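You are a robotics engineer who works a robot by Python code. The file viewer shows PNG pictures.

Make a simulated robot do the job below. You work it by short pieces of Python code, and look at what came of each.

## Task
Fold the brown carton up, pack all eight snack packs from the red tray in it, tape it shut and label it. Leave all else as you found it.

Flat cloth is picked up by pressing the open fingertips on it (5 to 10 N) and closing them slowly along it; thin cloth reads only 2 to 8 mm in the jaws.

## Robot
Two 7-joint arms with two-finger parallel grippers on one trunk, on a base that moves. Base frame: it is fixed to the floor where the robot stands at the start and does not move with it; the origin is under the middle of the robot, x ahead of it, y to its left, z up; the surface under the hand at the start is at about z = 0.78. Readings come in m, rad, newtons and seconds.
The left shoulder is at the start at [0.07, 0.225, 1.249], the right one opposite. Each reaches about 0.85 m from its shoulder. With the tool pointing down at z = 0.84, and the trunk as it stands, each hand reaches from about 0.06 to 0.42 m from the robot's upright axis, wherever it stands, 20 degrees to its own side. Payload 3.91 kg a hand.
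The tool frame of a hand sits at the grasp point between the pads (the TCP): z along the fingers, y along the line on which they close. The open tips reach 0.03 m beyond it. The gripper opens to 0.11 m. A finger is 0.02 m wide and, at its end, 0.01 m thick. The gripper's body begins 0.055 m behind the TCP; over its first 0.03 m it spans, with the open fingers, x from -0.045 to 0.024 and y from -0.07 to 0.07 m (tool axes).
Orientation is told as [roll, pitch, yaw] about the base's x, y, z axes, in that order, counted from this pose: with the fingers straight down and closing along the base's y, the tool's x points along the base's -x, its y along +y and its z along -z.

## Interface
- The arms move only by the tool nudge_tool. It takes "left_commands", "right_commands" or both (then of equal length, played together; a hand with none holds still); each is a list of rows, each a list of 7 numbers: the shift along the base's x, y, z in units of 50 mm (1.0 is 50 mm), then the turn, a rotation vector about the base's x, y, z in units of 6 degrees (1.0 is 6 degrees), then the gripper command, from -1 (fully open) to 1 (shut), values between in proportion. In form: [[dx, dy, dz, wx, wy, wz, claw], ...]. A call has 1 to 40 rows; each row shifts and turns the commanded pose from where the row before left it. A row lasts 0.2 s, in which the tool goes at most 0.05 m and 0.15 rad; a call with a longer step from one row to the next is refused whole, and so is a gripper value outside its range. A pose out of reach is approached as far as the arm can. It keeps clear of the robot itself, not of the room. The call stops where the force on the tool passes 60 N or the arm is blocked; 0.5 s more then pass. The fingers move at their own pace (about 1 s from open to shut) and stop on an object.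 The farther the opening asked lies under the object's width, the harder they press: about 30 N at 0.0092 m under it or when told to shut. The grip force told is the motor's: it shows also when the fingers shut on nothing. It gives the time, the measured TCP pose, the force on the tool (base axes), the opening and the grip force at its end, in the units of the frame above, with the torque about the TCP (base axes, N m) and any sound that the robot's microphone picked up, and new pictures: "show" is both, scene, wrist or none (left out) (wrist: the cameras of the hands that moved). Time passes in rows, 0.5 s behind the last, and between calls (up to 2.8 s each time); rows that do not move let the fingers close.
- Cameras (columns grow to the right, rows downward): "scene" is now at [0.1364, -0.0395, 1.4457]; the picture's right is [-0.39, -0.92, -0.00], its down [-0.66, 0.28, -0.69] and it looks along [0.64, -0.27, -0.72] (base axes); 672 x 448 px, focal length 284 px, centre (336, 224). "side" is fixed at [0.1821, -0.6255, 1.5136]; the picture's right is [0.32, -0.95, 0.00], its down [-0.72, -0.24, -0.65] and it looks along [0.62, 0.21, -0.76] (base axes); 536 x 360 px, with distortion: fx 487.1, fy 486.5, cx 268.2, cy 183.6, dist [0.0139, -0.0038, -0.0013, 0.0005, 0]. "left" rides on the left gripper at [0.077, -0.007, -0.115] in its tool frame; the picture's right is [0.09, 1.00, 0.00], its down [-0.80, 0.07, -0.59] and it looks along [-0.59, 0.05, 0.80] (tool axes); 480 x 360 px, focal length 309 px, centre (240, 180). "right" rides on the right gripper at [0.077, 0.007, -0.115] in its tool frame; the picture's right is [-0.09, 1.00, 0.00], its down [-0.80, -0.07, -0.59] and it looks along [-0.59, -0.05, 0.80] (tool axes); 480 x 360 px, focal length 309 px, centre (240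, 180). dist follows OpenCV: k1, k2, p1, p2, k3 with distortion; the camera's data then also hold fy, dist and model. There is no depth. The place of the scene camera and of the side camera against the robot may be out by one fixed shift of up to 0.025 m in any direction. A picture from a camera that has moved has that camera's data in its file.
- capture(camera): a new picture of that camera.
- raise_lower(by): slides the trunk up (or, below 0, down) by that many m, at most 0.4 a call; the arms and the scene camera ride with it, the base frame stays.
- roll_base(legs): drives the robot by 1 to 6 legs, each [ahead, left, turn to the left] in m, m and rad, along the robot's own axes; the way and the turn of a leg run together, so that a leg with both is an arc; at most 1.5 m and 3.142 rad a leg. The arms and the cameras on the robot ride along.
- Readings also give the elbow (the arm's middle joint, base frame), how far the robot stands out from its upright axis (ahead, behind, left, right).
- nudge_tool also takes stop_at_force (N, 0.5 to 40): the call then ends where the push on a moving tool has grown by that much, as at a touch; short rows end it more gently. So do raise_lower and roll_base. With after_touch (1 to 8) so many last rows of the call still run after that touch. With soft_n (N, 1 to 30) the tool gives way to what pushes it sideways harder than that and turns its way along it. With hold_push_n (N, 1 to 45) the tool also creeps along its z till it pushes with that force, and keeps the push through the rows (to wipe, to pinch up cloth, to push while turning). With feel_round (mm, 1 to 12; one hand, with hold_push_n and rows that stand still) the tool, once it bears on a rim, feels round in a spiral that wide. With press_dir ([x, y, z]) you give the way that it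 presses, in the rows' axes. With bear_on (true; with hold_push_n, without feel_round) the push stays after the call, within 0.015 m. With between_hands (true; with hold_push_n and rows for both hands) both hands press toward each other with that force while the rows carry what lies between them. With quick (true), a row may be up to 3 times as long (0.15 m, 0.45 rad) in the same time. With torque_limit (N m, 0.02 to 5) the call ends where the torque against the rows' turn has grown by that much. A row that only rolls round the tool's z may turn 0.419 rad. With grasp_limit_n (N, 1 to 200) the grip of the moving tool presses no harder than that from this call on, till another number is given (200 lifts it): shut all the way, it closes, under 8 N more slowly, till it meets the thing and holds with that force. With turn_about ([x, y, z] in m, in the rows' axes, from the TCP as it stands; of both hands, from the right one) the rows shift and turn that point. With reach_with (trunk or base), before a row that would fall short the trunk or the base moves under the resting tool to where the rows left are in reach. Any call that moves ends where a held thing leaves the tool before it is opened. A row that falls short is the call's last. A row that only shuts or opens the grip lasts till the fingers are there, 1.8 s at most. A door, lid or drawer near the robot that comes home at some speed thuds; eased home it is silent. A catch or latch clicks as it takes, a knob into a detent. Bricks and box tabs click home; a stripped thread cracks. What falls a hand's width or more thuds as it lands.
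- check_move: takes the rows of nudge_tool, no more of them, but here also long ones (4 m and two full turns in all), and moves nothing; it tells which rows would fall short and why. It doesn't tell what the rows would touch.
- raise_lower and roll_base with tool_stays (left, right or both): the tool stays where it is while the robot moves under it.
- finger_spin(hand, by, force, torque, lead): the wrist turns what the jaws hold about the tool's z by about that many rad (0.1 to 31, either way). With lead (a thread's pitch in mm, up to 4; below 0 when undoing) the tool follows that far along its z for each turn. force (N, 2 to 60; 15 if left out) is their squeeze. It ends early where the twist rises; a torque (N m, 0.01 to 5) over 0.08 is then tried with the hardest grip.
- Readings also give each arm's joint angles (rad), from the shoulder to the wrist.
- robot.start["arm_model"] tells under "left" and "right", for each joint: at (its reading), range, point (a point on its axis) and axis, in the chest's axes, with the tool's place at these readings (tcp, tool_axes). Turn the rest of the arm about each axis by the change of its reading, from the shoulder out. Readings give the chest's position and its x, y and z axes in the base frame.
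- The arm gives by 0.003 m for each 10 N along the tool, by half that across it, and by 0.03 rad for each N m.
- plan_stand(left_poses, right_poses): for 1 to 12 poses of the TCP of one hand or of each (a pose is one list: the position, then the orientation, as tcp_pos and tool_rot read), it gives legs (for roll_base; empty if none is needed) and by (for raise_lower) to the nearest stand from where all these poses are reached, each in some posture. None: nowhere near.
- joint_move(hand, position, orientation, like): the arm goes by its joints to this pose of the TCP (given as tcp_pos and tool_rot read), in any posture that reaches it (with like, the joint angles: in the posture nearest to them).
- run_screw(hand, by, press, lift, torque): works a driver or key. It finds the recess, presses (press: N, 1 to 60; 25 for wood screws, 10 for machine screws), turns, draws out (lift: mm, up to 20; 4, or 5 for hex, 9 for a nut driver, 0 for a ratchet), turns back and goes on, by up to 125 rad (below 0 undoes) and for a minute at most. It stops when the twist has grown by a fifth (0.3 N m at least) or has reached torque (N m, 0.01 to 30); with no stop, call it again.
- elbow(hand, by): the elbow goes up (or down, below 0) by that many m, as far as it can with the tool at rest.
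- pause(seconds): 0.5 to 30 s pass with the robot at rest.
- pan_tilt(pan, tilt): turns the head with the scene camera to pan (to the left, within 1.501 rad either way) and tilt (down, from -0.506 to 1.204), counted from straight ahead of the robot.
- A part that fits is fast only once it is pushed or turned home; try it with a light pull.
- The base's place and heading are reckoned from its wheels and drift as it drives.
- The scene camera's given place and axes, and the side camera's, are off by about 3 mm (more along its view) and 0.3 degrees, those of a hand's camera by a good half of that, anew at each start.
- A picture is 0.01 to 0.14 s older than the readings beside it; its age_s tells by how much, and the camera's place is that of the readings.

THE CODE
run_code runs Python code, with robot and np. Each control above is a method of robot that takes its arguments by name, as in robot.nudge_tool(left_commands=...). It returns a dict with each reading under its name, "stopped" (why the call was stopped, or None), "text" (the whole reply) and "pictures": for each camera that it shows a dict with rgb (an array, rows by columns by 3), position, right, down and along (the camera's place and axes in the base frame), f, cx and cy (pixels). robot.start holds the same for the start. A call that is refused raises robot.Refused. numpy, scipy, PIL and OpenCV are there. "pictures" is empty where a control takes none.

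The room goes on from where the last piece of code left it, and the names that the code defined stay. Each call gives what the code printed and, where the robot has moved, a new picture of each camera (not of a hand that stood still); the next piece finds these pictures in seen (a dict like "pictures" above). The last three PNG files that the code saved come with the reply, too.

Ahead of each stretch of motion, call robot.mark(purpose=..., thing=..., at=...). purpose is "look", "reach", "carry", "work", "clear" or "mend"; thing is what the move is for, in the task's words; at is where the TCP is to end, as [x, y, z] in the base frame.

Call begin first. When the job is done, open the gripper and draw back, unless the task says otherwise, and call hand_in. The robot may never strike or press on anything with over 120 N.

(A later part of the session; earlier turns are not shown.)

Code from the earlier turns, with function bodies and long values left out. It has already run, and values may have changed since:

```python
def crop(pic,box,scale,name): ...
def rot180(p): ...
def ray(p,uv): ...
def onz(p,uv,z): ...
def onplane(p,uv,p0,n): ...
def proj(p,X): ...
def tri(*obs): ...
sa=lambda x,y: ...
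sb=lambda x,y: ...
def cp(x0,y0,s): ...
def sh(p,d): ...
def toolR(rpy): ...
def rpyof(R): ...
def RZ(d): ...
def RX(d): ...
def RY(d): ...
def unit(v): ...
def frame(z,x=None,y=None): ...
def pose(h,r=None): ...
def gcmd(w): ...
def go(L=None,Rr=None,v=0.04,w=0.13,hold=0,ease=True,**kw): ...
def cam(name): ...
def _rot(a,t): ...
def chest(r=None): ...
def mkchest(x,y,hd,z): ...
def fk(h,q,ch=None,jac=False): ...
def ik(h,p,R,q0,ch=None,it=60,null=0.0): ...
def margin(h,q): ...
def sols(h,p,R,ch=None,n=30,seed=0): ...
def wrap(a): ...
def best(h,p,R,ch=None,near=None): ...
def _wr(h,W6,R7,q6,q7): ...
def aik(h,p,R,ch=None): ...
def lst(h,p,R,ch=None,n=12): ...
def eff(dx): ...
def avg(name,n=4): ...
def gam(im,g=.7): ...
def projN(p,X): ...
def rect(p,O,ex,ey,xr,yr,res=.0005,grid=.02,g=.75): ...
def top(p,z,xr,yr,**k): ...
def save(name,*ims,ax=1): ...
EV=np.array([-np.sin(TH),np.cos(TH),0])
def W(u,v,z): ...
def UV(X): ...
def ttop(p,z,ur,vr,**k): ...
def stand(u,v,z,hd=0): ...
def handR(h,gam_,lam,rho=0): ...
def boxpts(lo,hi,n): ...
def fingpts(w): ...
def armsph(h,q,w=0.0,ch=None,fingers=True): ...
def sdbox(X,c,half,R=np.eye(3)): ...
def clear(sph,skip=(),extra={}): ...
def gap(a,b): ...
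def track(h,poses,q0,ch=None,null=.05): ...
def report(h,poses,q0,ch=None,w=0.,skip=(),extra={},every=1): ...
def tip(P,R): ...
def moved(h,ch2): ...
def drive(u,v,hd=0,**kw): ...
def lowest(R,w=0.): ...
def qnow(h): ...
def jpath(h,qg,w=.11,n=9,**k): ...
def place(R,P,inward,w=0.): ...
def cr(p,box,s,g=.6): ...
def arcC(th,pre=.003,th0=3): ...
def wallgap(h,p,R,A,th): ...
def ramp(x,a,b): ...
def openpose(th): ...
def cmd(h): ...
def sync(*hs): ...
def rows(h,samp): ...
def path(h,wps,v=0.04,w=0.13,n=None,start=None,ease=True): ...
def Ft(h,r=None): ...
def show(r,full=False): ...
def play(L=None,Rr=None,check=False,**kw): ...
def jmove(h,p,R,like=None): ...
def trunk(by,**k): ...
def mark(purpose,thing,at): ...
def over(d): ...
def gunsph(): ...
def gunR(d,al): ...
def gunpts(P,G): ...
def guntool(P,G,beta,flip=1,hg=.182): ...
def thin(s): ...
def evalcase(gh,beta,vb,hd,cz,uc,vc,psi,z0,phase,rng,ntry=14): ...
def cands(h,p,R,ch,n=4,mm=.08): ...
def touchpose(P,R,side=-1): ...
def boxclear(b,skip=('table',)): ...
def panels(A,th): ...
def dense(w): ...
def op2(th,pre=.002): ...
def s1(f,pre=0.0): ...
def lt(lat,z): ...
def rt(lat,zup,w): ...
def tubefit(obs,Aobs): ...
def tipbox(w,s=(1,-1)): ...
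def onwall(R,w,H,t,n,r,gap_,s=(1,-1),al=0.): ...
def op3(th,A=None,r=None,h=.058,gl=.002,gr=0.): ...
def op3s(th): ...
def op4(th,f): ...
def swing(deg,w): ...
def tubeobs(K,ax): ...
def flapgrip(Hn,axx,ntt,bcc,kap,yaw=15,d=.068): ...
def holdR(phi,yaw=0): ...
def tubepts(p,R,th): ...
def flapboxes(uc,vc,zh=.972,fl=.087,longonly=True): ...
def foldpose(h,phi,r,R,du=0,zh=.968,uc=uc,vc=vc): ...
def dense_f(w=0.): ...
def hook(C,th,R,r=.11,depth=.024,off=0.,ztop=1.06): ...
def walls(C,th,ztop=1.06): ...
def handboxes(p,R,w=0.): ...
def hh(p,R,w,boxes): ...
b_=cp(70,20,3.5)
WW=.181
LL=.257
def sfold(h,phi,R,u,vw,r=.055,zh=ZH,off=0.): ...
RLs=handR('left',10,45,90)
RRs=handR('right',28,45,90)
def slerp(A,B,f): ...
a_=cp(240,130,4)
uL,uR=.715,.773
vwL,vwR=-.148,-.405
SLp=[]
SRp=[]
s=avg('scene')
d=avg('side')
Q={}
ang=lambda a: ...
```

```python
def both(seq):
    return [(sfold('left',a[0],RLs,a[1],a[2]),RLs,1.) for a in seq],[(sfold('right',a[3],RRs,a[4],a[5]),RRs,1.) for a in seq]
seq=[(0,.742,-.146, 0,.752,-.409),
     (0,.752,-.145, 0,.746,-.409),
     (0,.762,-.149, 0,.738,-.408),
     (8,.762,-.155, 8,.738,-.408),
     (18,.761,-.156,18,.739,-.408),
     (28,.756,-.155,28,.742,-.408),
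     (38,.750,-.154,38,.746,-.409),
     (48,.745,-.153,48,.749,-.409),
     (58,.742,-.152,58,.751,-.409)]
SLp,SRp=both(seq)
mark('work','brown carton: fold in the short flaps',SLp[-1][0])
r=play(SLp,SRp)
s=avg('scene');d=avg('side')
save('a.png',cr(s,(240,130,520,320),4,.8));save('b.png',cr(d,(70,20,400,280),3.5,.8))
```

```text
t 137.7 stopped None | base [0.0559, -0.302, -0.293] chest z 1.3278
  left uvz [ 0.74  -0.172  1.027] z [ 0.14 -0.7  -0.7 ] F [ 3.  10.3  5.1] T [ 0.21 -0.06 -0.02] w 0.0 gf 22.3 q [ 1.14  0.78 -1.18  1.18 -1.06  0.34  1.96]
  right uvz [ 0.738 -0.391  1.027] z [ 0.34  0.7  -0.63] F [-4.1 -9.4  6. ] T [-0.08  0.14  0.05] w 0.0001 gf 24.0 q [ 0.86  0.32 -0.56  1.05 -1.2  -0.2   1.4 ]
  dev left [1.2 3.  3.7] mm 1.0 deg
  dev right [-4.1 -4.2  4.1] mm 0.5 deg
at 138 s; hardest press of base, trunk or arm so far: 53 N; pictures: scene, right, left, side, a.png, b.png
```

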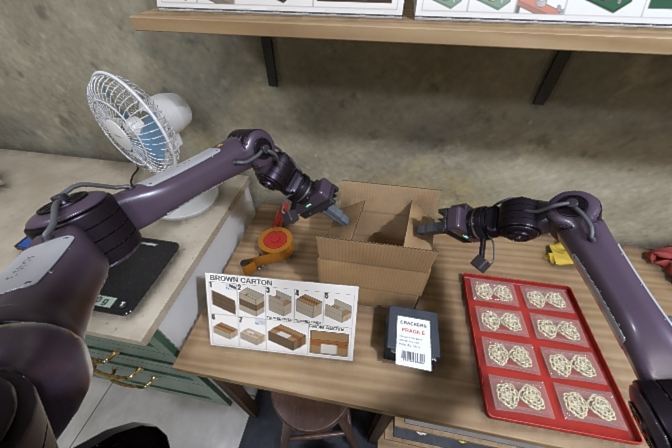

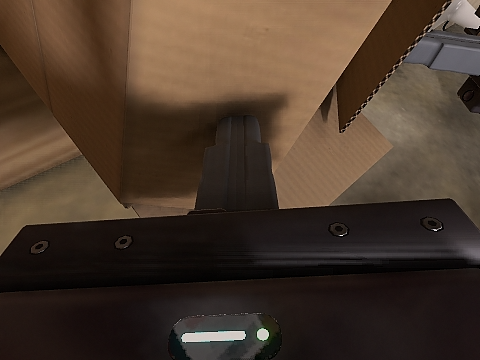

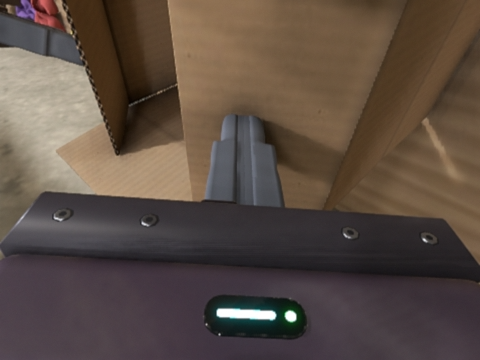

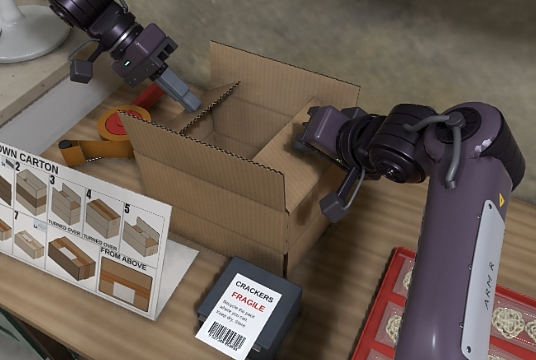

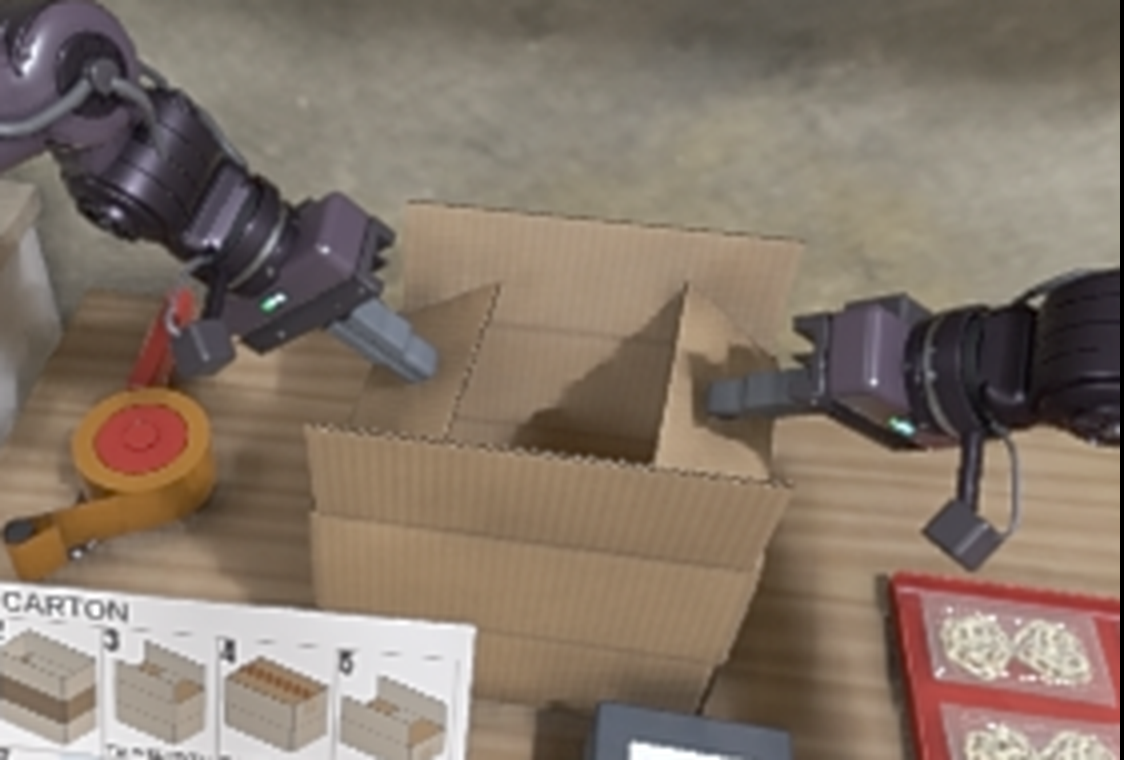

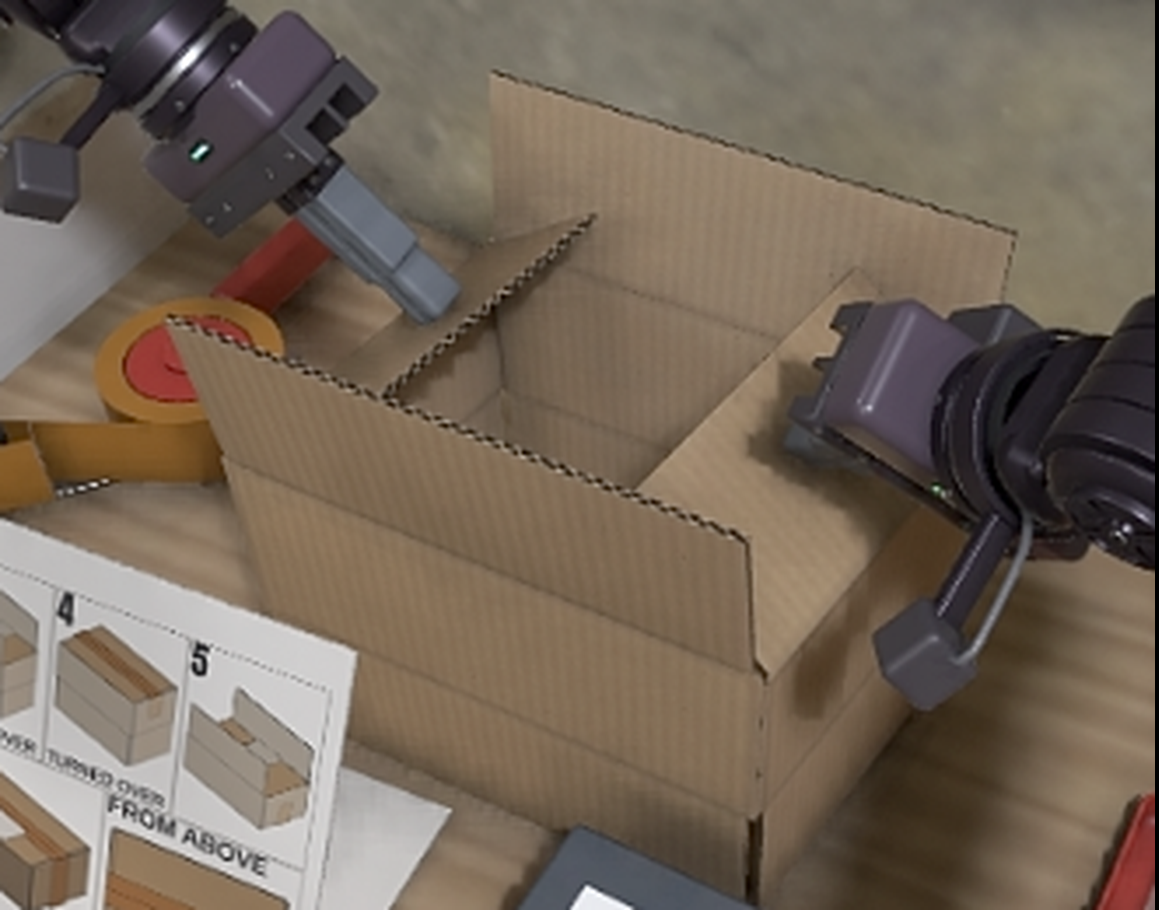

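```python
def meas(L_):
    Q={}
    for k,x,y,z in L_:
        o=[UV(onz(p,f(*c),z)) for p,f,c in((s,a_,x),(d,b_,y)) if c];Q[k]=np.mean(o,0)
        print(k,*o,UV(tri((s,a_(*x)),(d,b_(*y)))[0]) if x and y else '')
    return Q
Q=meas((('A',(305,426),(167,317),1.06),('B',(408,202),(492,72),1.06),('C',(803,242),(1017,233),1.06),('D',(792,486),(747,539),1.06),('Dh',(755,569),(763,675),.971),('Ah',(312,512),(224,456),.971),('Bh',(404,316),(491,241),.971),('Ch',(777,363),None,.971),('LfFar',(500,283),(596,214),1.02),('RfFar',(687,283),(856,268),1.02),('Dl',(716,665),(757,818),.87)))
print('long',ang(Q['A']-Q['D']),ang(Q['B']-Q['C']),ang(Q['Ah']-Q['Dh']),'short',ang(Q['Ch']-Q['Dh']),ang(Q['Bh']-Q['Ah']))
for h in('left','right'):
    p,R=pose(h);print(h,UV(p+.03*R[:,2]))
```

```text
A [ 0.637 -0.15   1.06 ] [ 0.638 -0.15   1.06 ] [ 0.638 -0.15   1.06 ]
B [ 0.839 -0.169  1.06 ] [ 0.839 -0.168  1.06 ] [ 0.838 -0.169  1.061]
C [ 0.846 -0.417  1.06 ] [ 0.846 -0.419  1.06 ] [ 0.849 -0.418  1.058]
D [ 0.644 -0.4    1.06 ] [ 0.644 -0.401  1.06 ] [ 0.645 -0.4    1.059]
Dh [ 0.657 -0.403  0.971] [ 0.656 -0.404  0.971] [ 0.658 -0.403  0.969]
Ah [ 0.648 -0.147  0.971] [ 0.649 -0.145  0.971] [ 0.647 -0.147  0.974]
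Bh [ 0.827 -0.17   0.971] [ 0.829 -0.165  0.971] [ 0.82  -0.171  0.978]
Ch [ 0.829 -0.422  0.971] 
LfFar [ 0.817 -0.234  1.02 ] [ 0.818 -0.234  1.02 ] [ 0.817 -0.234  1.021]
RfFar [ 0.841 -0.354  1.02 ] [ 0.84  -0.352  1.02 ] [ 0.838 -0.354  1.022]
Dl [ 0.654 -0.402  0.87 ] [ 0.656 -0.405  0.87 ] [ 0.659 -0.403  0.864]
long 91.62246640533208 91.53638568228038 91.76905097982056 short -6.317908870338341 -6.731031458529447
left [ 0.744 -0.193  1.006]
right [ 0.748 -0.37   1.008]
at 138 s; hardest press of base, trunk or arm so far: 53 N; pictures: none, as the robot has not moved
```

```python
def both(seq):
    return [(sfold('left',a[0],RLs,a[1],a[2],r=a[5]),RLs,1.) for a in seq],[(sfold('right',a[0],RRs,a[3],a[4],r=a[5]),RRs,1.) for a in seq]
seq=[(58,.749,-.151,.744,-.410,.055),
     (63,.754,-.150,.738,-.410,.056),
     (71,.756,-.150,.736,-.410,.057),
     (80,.756,-.150,.736,-.410,.058),
     (90,.756,-.150,.736,-.410,.059)]
SLp,SRp=both(seq)
mark('work','brown carton: fold in the short flaps',SLp[-1][0])
r=play(SLp,SRp)
s=avg('scene');d=avg('side')
save('a.png',cr(s,(240,130,520,320),4,.8));save('b.png',cr(d,(70,20,400,280),3.5,.8))
```

```text
t 139.1 stopped None | base [0.0559, -0.302, -0.293] chest z 1.3278
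  left uvz [ 0.754 -0.19   1.002] z [ 0.13 -0.7  -0.7 ] F [-0.1  3.4  3.4] T [ 0.05 -0.01  0.  ] w 0.0 gf 22.7 q [ 1.14  0.68 -1.22  1.05 -1.04  0.36  1.91]
  right uvz [ 0.727 -0.371  1.001] z [ 0.34  0.7  -0.63] F [ 1.  -4.2  3. ] T [-0.05 -0.06 -0.03] w 0.0001 gf 23.7 q [ 0.78  0.3  -0.58  1.11 -1.14 -0.22  1.39]
  dev left [1.4 0.6 2.2] mm 0.3 deg
  dev right [-0.8 -1.5  1.5] mm 0.6 deg
at 139 s; hardest press of base, trunk or arm so far: 53 N; pictures: scene, right, left, side, a.png, b.png
```

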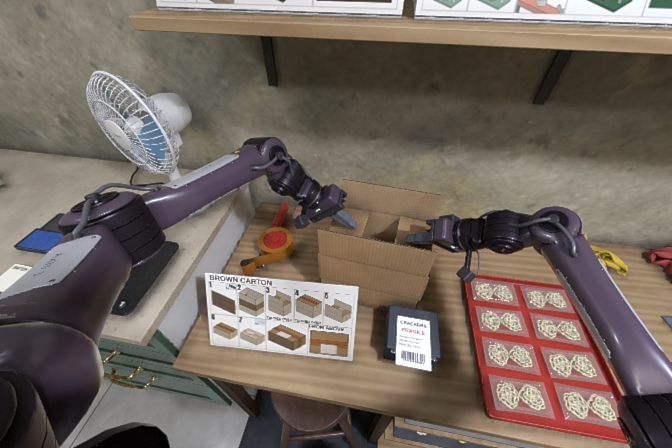

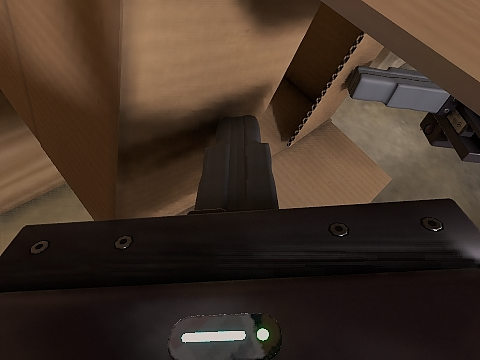

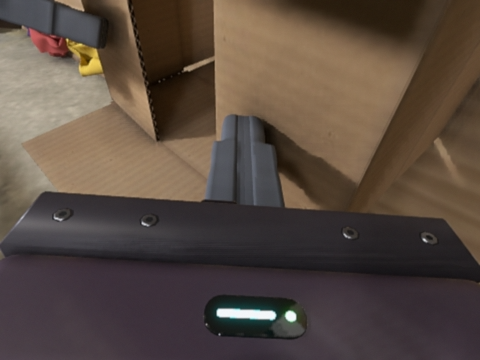

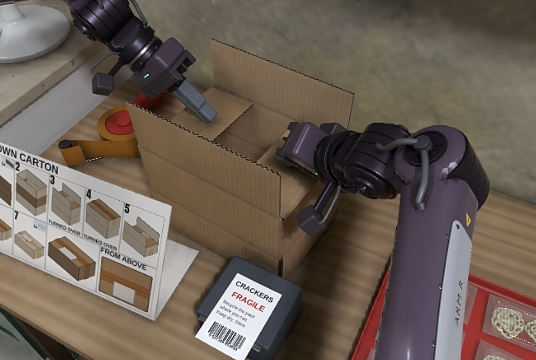

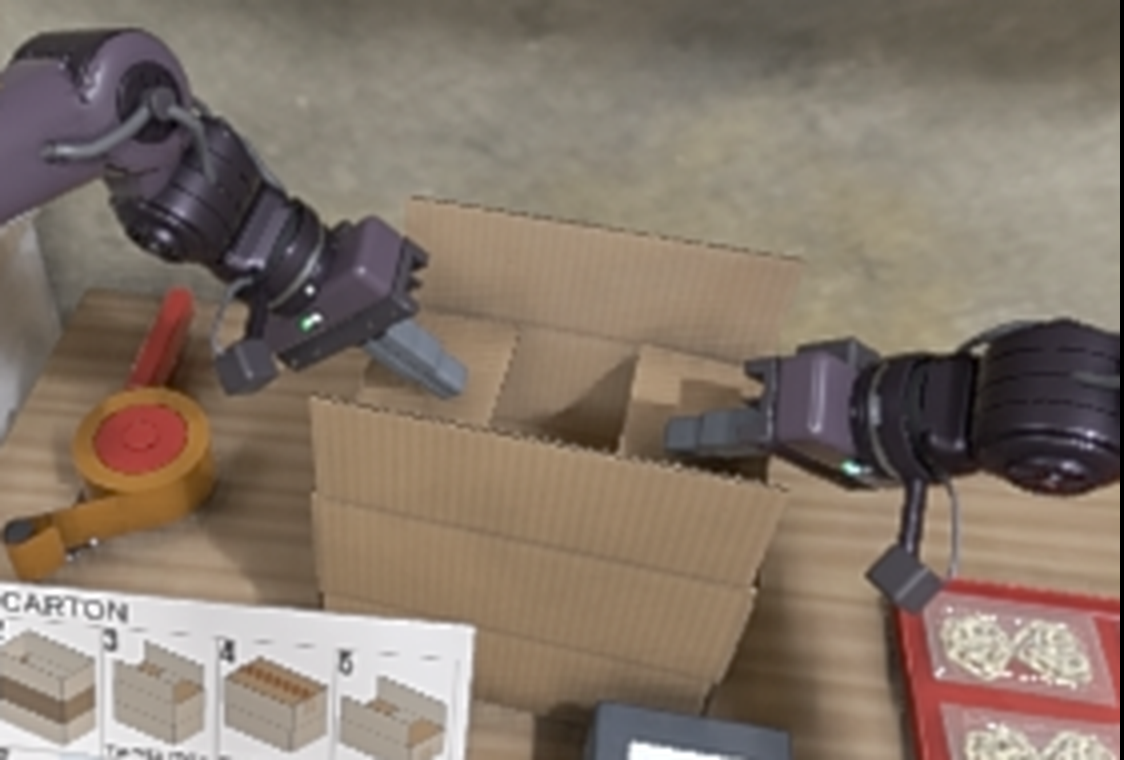

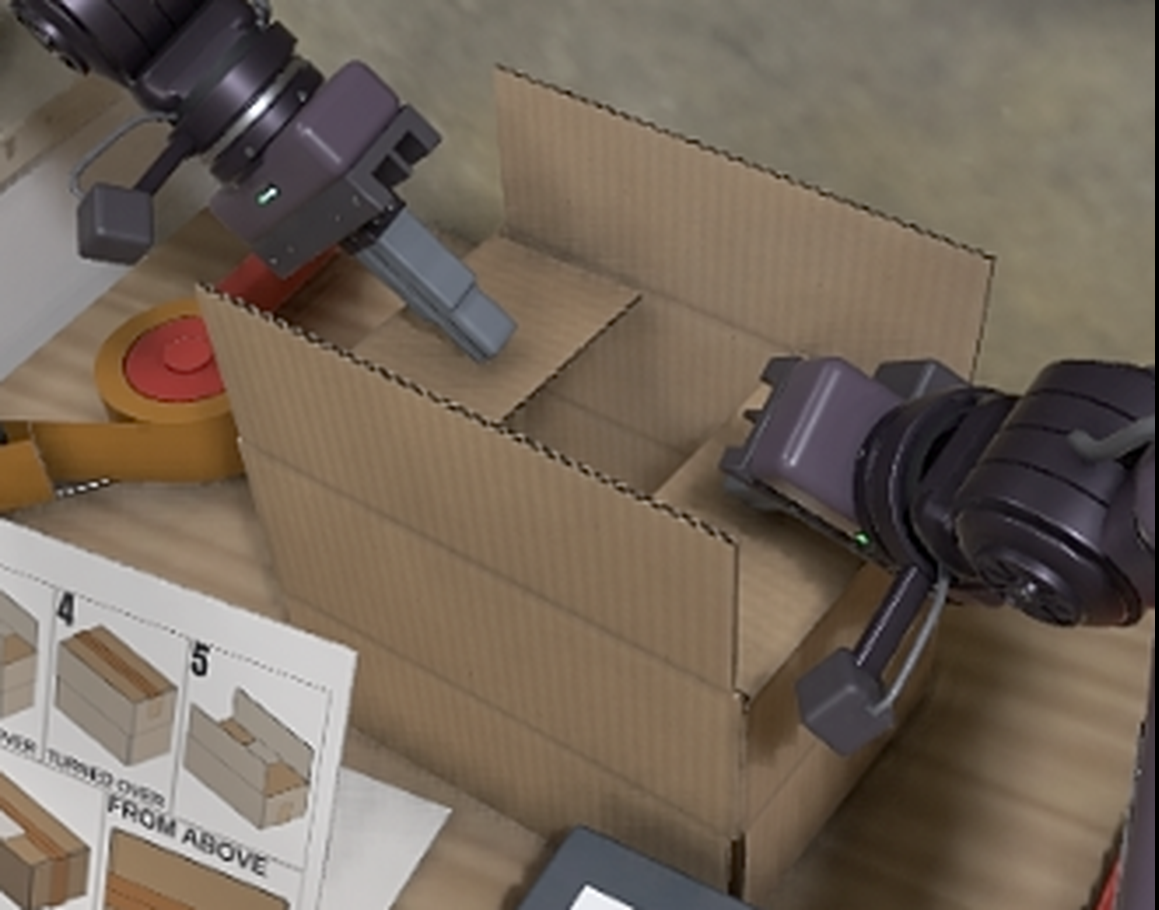

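```python
seq=[(99,.756,-.150,.736,-.410,.059),(107,.756,-.150,.736,-.410,.059),(112,.756,-.150,.736,-.410,.059),(112,.756,-.150,.736,-.410,.059),
     (102,.756,-.150,.736,-.410,.059),(88,.756,-.150,.736,-.410,.059),(70,.756,-.150,.736,-.410,.059)]
SLp,SRp=both(seq)
mark('work','brown carton: crease the short flaps',SLp[2][0])
r=play(SLp,SRp)
s=avg('scene');d=avg('side')
save('a.png',cr(s,(240,130,520,320),4,.8));save('b.png',cr(d,(70,20,400,280),3.5,.8))
```

```text
t 140.9 stopped None | base [0.0559, -0.302, -0.293] chest z 1.3277
  left uvz [ 0.754 -0.184  1.016] z [ 0.13 -0.71 -0.7 ] F [-2.2  0.8  1.3] T [ 0.03  0.03 -0.04] w 0.0 gf 22.2 q [ 1.16  0.7  -1.19  1.07 -1.08  0.35  1.92]
  right uvz [ 0.726 -0.375  1.016] z [ 0.34  0.7  -0.63] F [ 0.2 -0.8  1.4] T [ 0.03 -0.01 -0.05] w 0.0001 gf 23.2 q [ 0.8   0.32 -0.56  1.13 -1.17 -0.23  1.42]
  dev left [ 1.3 -0.7 -1.1] mm 0.3 deg
  dev right [-1.6  2.  -0.2] mm 0.6 deg
at 141 s; hardest press of base, trunk or arm so far: 53 N; pictures: scene, right, left, side, a.png, b.png
```

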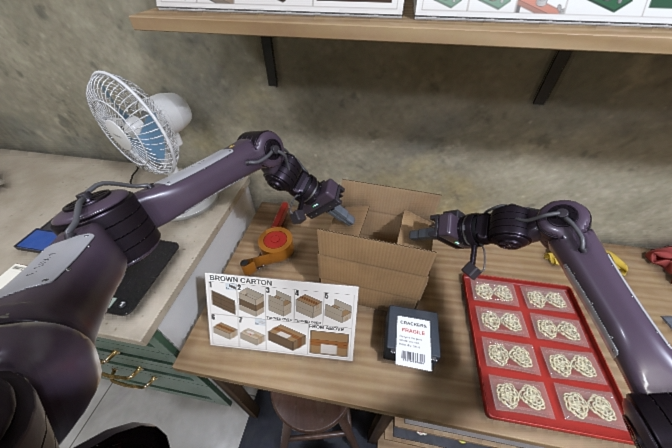

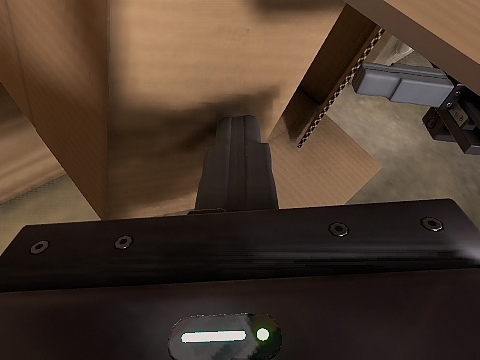

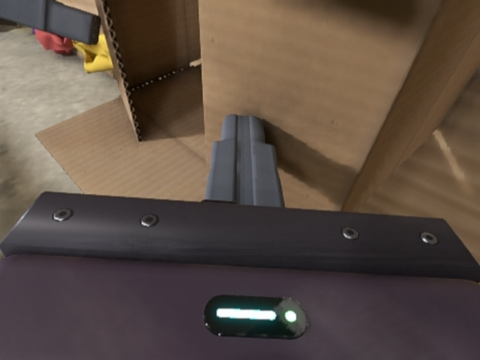

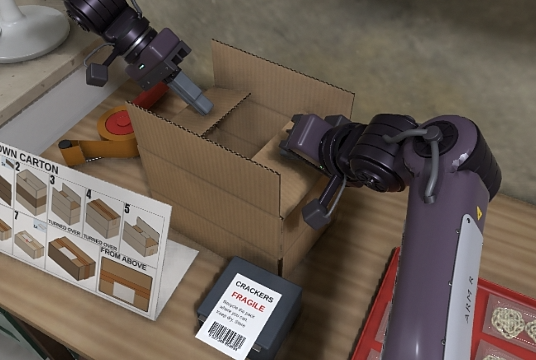

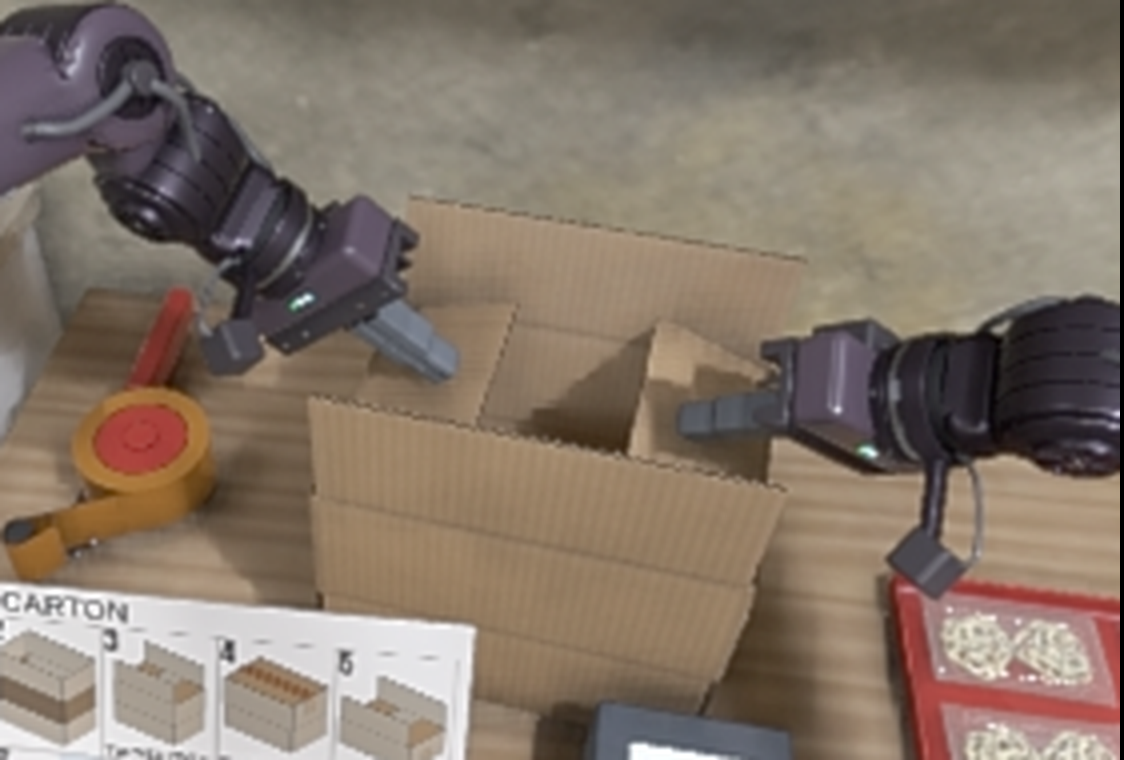

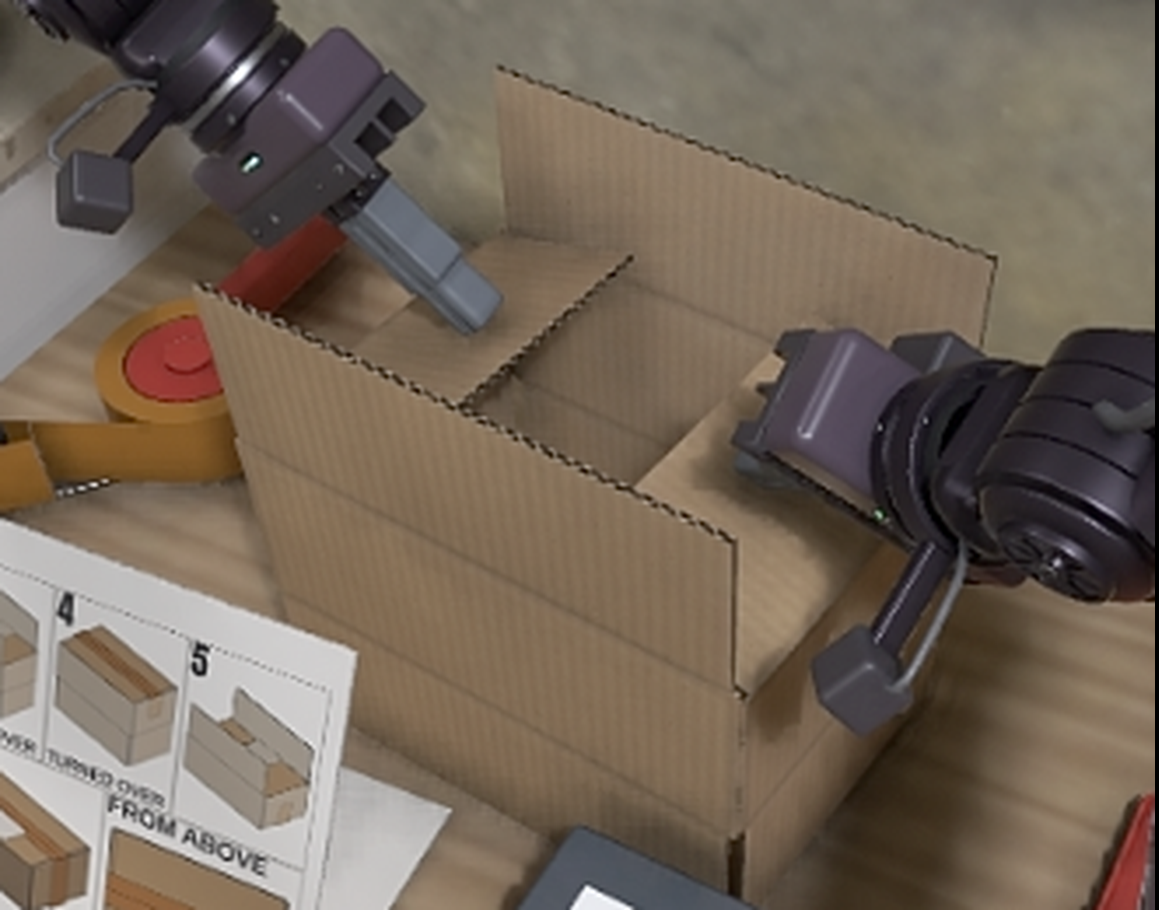

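```python
for t_ in(1.,1.5):
    r=show(robot.pause(seconds=t_))
print(r['text'][:1500])
Q=meas((('A',(308,397),(196,285),1.06),('B',(412,197),(498,67),1.06),('C',(806,261),(997,259),1.06),('D',(786,490),(735,541),1.06),('Dh',(754,588),(742,696),.971),('Ah',(312,494),(237,438),.971),('LfFar',(516,304),(633,257),1.0),('RfFar',(657,321),None,1.0)))
print('long',ang(Q['A']-Q['D']),ang(Q['B']-Q['C']),ang(Q['Ah']-Q['Dh']),'short',ang(Q['C']-Q['D']),ang(Q['B']-Q['A']))
```

```text
t 141.9 stopped None | base [0.0559, -0.302, -0.293] chest z 1.3278
  left uvz [ 0.754 -0.184  1.016] z [ 0.13 -0.7  -0.7 ] F [-0.8  1.1  1.1] T [0.03 0.01 0.01] w 0.0 gf 22.8 q [ 1.16  0.7  -1.19  1.07 -1.08  0.35  1.91]
  right uvz [ 0.726 -0.375  1.016] z [ 0.34  0.7  -0.63] F [ 0.3 -1.4  1. ] T [-0.01 -0.01  0.  ] w 0.0001 gf 22.8 q [ 0.8   0.32 -0.56  1.13 -1.18 -0.23  1.42]
t 143.4 stopped None | base [0.0559, -0.302, -0.293] chest z 1.3278
  left uvz [ 0.754 -0.184  1.016] z [ 0.13 -0.7  -0.7 ] F [-0.3  1.5  0.8] T [ 0.01 -0.01 -0.03] w 0.0 gf 21.9 q [ 1.16  0.7  -1.19  1.07 -1.08  0.35  1.91]
  right uvz [ 0.726 -0.375  1.016] z [ 0.33  0.7  -0.63] F [ 0.2 -1.6  0.9] T [-0.02 -0.    0.  ] w 0.0001 gf 23.2 q [ 0.8   0.32 -0.56  1.13 -1.18 -0.23  1.42]
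clock: 143.4
left_tcp_pos: [0.7082, -0.3188, 1.0159]
left_tool_rot: [-0.782, -0.175, -0.18]
left_force: [0.2, 1.6, 1.6]
left_mean force: [-0.05, 1.5, 0.84]
left_wrist_torque: [0.01, -0.01, -0.03]
left_grip_width: 0.0
left_grip_force: 21.9
left_joint angles: [1.155, 0.7, -1.19, 1.068, -1.075, 0.354, 1.913]
left_elbow: [0.4516, -0.0015, 1.2346]
right_tcp_pos: [0.6453, -0.501, 1.0164]
right_tool_rot: [0.781, -0.489, -0.185]
right_force: [-0.4, -1.6, 0.7]
right_mean force: [-0.06, -1.6, 0.87]
right_wrist_torque: [-0.02, 0.0, 0.0]
right_grip_width: 0.0001
right_grip_force: 23.2
right_joint angles: [0.799, 0.316, -0.56, 1.134, -1.175, -0.227, 1.421]
right_elbow: [0.24, -0.6802, 1.1364]
trunk travel left (down, up): [-0.819, 0.121]
robot x, y, heading: [0.0559, -0.302, -0.293]
stands out: [0.663, 0.265, 0.477, 0.384]
chest position: [0.0531, -0.3031, 1.3278]
chest axes: [[0.9584, -0.2855, 0.0011], [0.2856, 0.9584, -0.0002], [-0.001, 0.0005, 1.0]]
head pan, tilt: [0.298, 0.799]
hardest press of base, trunk or arm so far: 53 N
stops so far: 2
A [ 0.658 -0.147  1.06 ] [ 0.658 -0.147  1.06 ] [ 0.659 -0.146  1.059]
B [ 0.844 -0.171  1.06 ] [ 0.844 -0.168  1.06 ] [ 0.84  -0.171  1.064]
C [ 0.827 -0.418  1.06 ] [ 0.827 -0.418  1.06 ] [ 0.827 -0.418  1.059]
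D [ 0.641 -0.397  1.06 ] [ 0.642 -0.398  1.06 ] [ 0.642 -0.397  1.059]
Dh [ 0.644 -0.402  0.971] [ 0.643 -0.402  0.971] [ 0.643 -0.402  0.971]
Ah [ 0.661 -0.144  0.971] [ 0.661 -0.143  0.971] [ 0.659 -0.144  0.973]
LfFar [ 0.821 -0.246  1.   ] [ 0.821 -0.25   1.   ] [ 0.829 -0.246  0.993]
RfFar [ 0.822 -0.338  1.   ] 
long 86.22279296623962 85.98045395302125 86.1529545069517 short -6.395994658789516 -6.808273394845677
at 143 s; hardest press of base, trunk or arm so far: 53 N; pictures: scene, side
```

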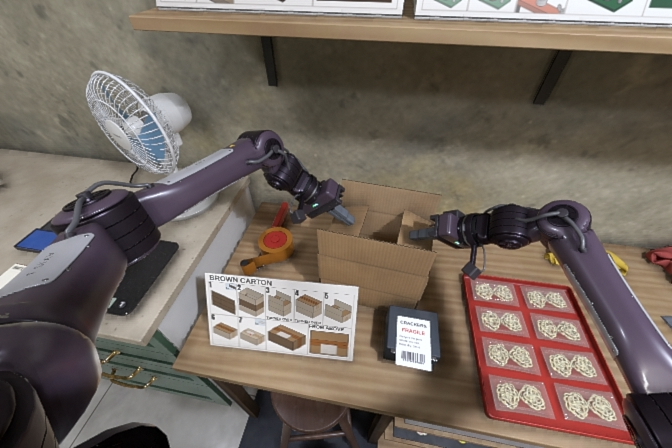

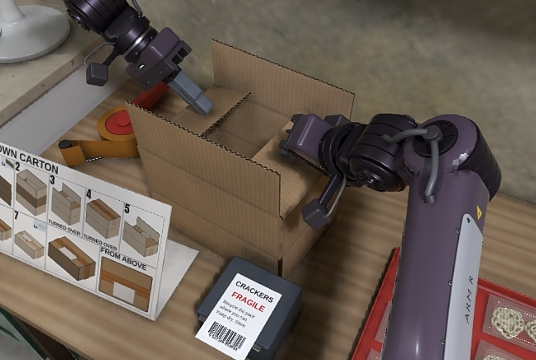

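```python
def boxobs(c,psi,ztop=1.06,zw=.968):
    M=RZ(psi);c=np.array([c[0],c[1],0.])
    o={}
    for k,sg in(('far',1),('near',-1)): o[k]=(c+sg*M[:,0]*WW/2+[0,0,(ztop+.78)/2],[.002,LL/2,(ztop-.78)/2],M)
    for k,sg in(('leftw',1),('rightw',-1)): o[k]=(c+sg*M[:,1]*LL/2+[0,0,(zw+.78)/2],[WW/2,.002,(zw-.78)/2],M)
    return o
BO=boxobs((.743,-.283),-3.9)
for h,u0,vw in(('left',.756,-.152),('right',.736,-.410)):
  for phi in(128,140,150):
    res=[]
    for g in(0,10,15,20,28):
      for lam in(15,22,30,38,45):
       for du in(0,.01,.02):
        R=handR(h,g,lam,90);el=np.degrees(np.arctan2(-R[2,2],abs(R[:,2]@EV)))
        if el<phi-90+3: continue
        p=sfold(h,phi,R,u0+du,vw,r=.06);q,e,_=ik(h,p,R,qnow(h))
        c=hh(p,R,0,BO);c2=clear(armsph(h,q,0),(),BO)
        res.append((round(min(c[0],c2[0],.015)+.02*min(margin(h,q),.3)-5*e-.1*du,4),g,lam,du,round(el),c,c2,round(margin(h,q),2),q[3].round(2)))
    res.sort(key=lambda x:-x[0]);print(h,phi)
    for x in res[:3]:print('   ',x)
```

```text
left 128
    (np.float64(0.012), 20, 15, 0, 74, (0.006, 'b-near'), (0.006, 'near'), 0.43, np.float64(1.32))
    (np.float64(0.012), 20, 30, 0, 58, (0.006, 'b-near'), (0.006, 'near'), 0.56, np.float64(1.3))
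    (np.float64(0.012), 20, 38, 0, 50, (0.006, 'b-near'), (0.006, 'near'), 0.61, np.float64(1.25))
left 140
    (np.float64(0.012), 20, 30, 0, 58, (0.006, 'b-near'), (0.008, 'near'), 0.59, np.float64(1.28))
    (np.float64(0.0089), 10, 22, 0, 68, (0.003, 'b-near'), (0.005, 'near'), 0.36, np.float64(1.08))
    (np.float64(0.008), 10, 30, 0, 60, (0.003, 'b-near'), (0.004, 'near'), 0.41, np.float64(1.06))
left 150
    (np.float64(0.0079), 10, 22, 0, 68, (0.003, 'b-near'), (0.002, 'near'), 0.37, np.float64(1.07))
    (np.float64(0.0073), 10, 15, 0, 75, (0.002, 'b-near'), (0.002, 'near'), 0.32, np.float64(1.06))
    (np.float64(0.0056), 0, 22, 0.02, 68, (0.004, 'f-leftw'), (0.004, 'leftw'), 0.21, np.float64(0.4))
right 128
    (np.float64(0.0151), 20, 38, 0, 50, (0.01, 'b-near'), (0.01, 'near'), 0.3, np.float64(0.96))
    (np.float64(0.015), 20, 30, 0, 58, (0.009, 'b-near'), (0.011, 'near'), 0.31, np.float64(1.04))
    (np.float64(0.0122), 0, 45, 0.01, 45, (0.009, 'f-rightw'), (0.01, 'rightw'), 0.24, np.float64(0.27))
right 140
    (np.float64(0.015), 20, 30, 0, 58, (0.009, 'f-rightw'), (0.01, 'rightw'), 0.33, np.float64(1.02))
    (np.float64(0.0079), 15, 30, 0, 59, (0.003, 'b-near'), (0.003, 'near'), 0.25, np.float64(0.88))
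    (np.float64(0.0076), 15, 22, 0, 67, (0.003, 'b-near'), (0.004, 'near'), 0.25, np.float64(0.92))
right 150
    (np.float64(0.0069), 15, 22, 0, 67, (0.002, 'b-near'), (0.004, 'near'), 0.26, np.float64(0.91))
    (np.float64(0.0069), 20, 22, 0, 67, (0.007, 'f-rightw'), (0.001, 'near'), 0.34, np.float64(1.05))
    (np.float64(0.006), 0, 22, 0.01, 68, (0.004, 'b-near'), (0.005, 'near'), 0.21, np.float64(0.25))
at 143 s; hardest press of base, trunk or arm so far: 53 N; pictures: none, as the robot has not moved
```

```python
for h,u0,vw in(('left',.756,-.152),('right',.736,-.410)):
  for phi in(140,150):
    res=[]
    for g in(5,10,15,20,25):
      for lam in(18,24,30,35):
       for rho in(45,60,75,90):
        for du in(0,.01):
         R=handR(h,g,lam,rho);el=np.degrees(np.arctan2(-R[2,2],abs(R[:,2]@EV)))
         if el<phi-90+4: continue
         p=sfold(h,phi,R,u0+du,vw,r=.06);q,e,_=ik(h,p,R,qnow(h))
         B2={k:BO[k] for k in('near','far')};c=hh(p,R,0,B2);c2=clear(armsph(h,q,0),(),B2)
         res.append((round(min(c[0],c2[0],.02)+.02*min(margin(h,q),.3)-5*e-.3*du,4),g,lam,rho,du,round(el),c,c2,round(margin(h,q),2),q[3].round(2)))
    res.sort(key=lambda x:-x[0]);print(h,phi)
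    for x in res[:4]:print('   ',x)
```

```text
left 140
    (np.float64(0.026), 5, 30, 60, 0, 60, (0.021, 'b-near'), (0.021, 'near'), 0.4, np.float64(0.95))
    (np.float64(0.026), 5, 35, 60, 0, 55, (0.023, 'b-near'), (0.028, 'near'), 0.43, np.float64(0.93))
    (np.float64(0.023), 10, 30, 60, 0.01, 60, (0.021, 'b-near'), (0.022, 'near'), 0.47, np.float64(1.02))
    (np.float64(0.023), 10, 35, 60, 0.01, 55, (0.021, 'b-near'), (0.025, 'near'), 0.5, np.float64(1.0))
left 150
    (np.float64(0.0228), 5, 24, 60, 0, 66, (0.017, 'b-near'), (0.017, 'near'), 0.37, np.float64(0.94))
    (np.float64(0.0228), 5, 24, 60, 0.01, 66, (0.022, 'b-near'), (0.023, 'far'), 0.37, np.float64(0.86))
    (np.float64(0.0209), 10, 24, 60, 0.01, 66, (0.018, 'b-near'), (0.018, 'near'), 0.45, np.float64(1.02))
    (np.float64(0.019), 5, 24, 45, 0, 66, (0.013, 'b-near'), (0.016, 'far'), 0.4, np.float64(0.96))
right 140
    (np.float64(0.0236), 10, 35, 75, 0, 55, (0.02, 'b-near'), (0.02, 'near'), 0.2, np.float64(0.66))
    (np.float64(0.0216), 5, 35, 75, 0, 55, (0.022, 'b-near'), (0.022, 'near'), 0.15, np.float64(0.37))
    (np.float64(0.0211), 10, 35, 75, 0.01, 55, (0.023, 'b-near'), (0.023, 'near'), 0.21, np.float64(0.54))
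    (np.float64(0.0209), 5, 35, 60, 0, 55, (0.019, 'b-near'), (0.022, 'near'), 0.16, np.float64(0.39))
right 150
    (np.float64(0.0199), 5, 24, 60, 0, 66, (0.017, 'b-near'), (0.021, 'near'), 0.17, np.float64(0.47))
    (np.float64(0.0157), 5, 24, 60, 0.01, 66, (0.016, 'b-far'), (0.018, 'far'), 0.2, np.float64(0.27))
    (np.float64(0.0156), 10, 24, 60, 0.01, 66, (0.015, 'b-near'), (0.02, 'near'), 0.24, np.float64(0.64))
    (np.float64(0.0147), 5, 18, 60, 0, 72, (0.012, 'b-near'), (0.012, 'near'), 0.16, np.float64(0.48))
at 143 s; hardest press of base, trunk or arm so far: 53 N; pictures: none, as the robot has not moved
```

```python
RL2=handR('left',7,28,60);RR2=handR('right',11,28,65)
SLp=[];SRp=[]
for phi,f in((80,.1),(91,.3),(102,.5),(113,.7),(123,.88),(132,1),(139,1),(142,1)):
    A_=slerp(RLs,RL2,f);B_=slerp(RRs,RR2,f)
    SLp.append((sfold('left',phi,A_,.756,-.152,r=.06),A_,1.));SRp.append((sfold('right',phi,B_,.737,-.411,r=.06),B_,1.))
    print(phi,hh(*SLp[-1][:2],0,BO),hh(*SRp[-1][:2],0,BO))
mark('work','brown carton: crease the short flaps further',SLp[-1][0])
r=play(SLp,SRp)
for t_ in(.7,1.): r=show(robot.pause(seconds=t_))
s=avg('scene');d=avg('side')
save('a.png',cr(s,(240,130,520,320),4,.8));save('b.png',cr(d,(70,20,400,280),3.5,.8))
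```

```text
80 (0.027, 'b-near') (0.023, 'b-near')
91 (0.018, 'b-near') (0.018, 'b-near')
102 (0.009, 'b-near') (0.015, 'b-near')
113 (0.009, 'b-near') (0.012, 'b-near')
123 (0.011, 'b-near') (0.01, 'b-near')
132 (0.013, 'b-near') (0.009, 'b-near')
139 (0.011, 'f-leftw') (0.009, 'b-near')
142 (0.008, 'f-leftw') (0.008, 'b-near')
t 145.2 stopped None | base [0.0559, -0.302, -0.293] chest z 1.3238
  left uvz [ 0.754 -0.192  0.955] z [ 0.11 -0.47 -0.88] F [-0.1 -1.3  4.2] T [-0.03 -0.04  0.01] w 0.0 gf 22.4 q [ 1.28  0.57 -1.49  1.   -1.03  0.22  1.53]
  right uvz [ 0.73  -0.372  0.956] z [ 0.17  0.47 -0.87] F [-0.4  0.6  3.4] T [0.03 0.01 0.02] w 0.0001 gf 22.7 q [ 1.04  0.16 -0.83  0.74 -1.25 -0.35  1.18]
  dev left [ 0.4 -2.1  1. ] mm 0.2 deg
  dev right [-2.2  0.9  2.1] mm 0.2 deg
t 145.9 stopped None | base [0.0559, -0.302, -0.293] chest z 1.3238
  left uvz [ 0.754 -0.192  0.955] z [ 0.11 -0.47 -0.88] F [ 0.8 -0.3  3.7] T [-0.02 -0.01 -0.01] w 0.0 gf 22.1 q [ 1.28  0.57 -1.49  1.   -1.03  0.22  1.53]
  right uvz [ 0.73  -0.372  0.955] z [ 0.17  0.47 -0.87] F [-0.4  0.4  4. ] T [ 0.01 -0.01 -0.01] w 0.0001 gf 22.8 q [ 1.04  0.16 -0.83  0.74 -1.25 -0.35  1.18]
t 146.9 stopped None | base [0.0559, -0.302, -0.293] chest z 1.3238
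  left uvz [ 0.754 -0.192  0.955] z [ 0.11 -0.47 -0.88] F [ 0.7 -0.2  3.5] T [ 0.01 -0.02  0.01] w 0.0 gf 22.7 q [ 1.28  0.57 -1.49  1.   -1.03  0.22  1.53]
  right uvz [ 0.73  -0.372  0.955] z [ 0.17  0.47 -0.87] F [-0.3  0.6  3.6] T [ 0.03 -0.01  0.01] w 0.0001 gf 23.9 q [ 1.04  0.16 -0.83  0.74 -1.25 -0.35  1.18]
at 147 s; hardest press of base, trunk or arm so far: 53 N; pictures: scene, right, left, side, a.png, b.png
```

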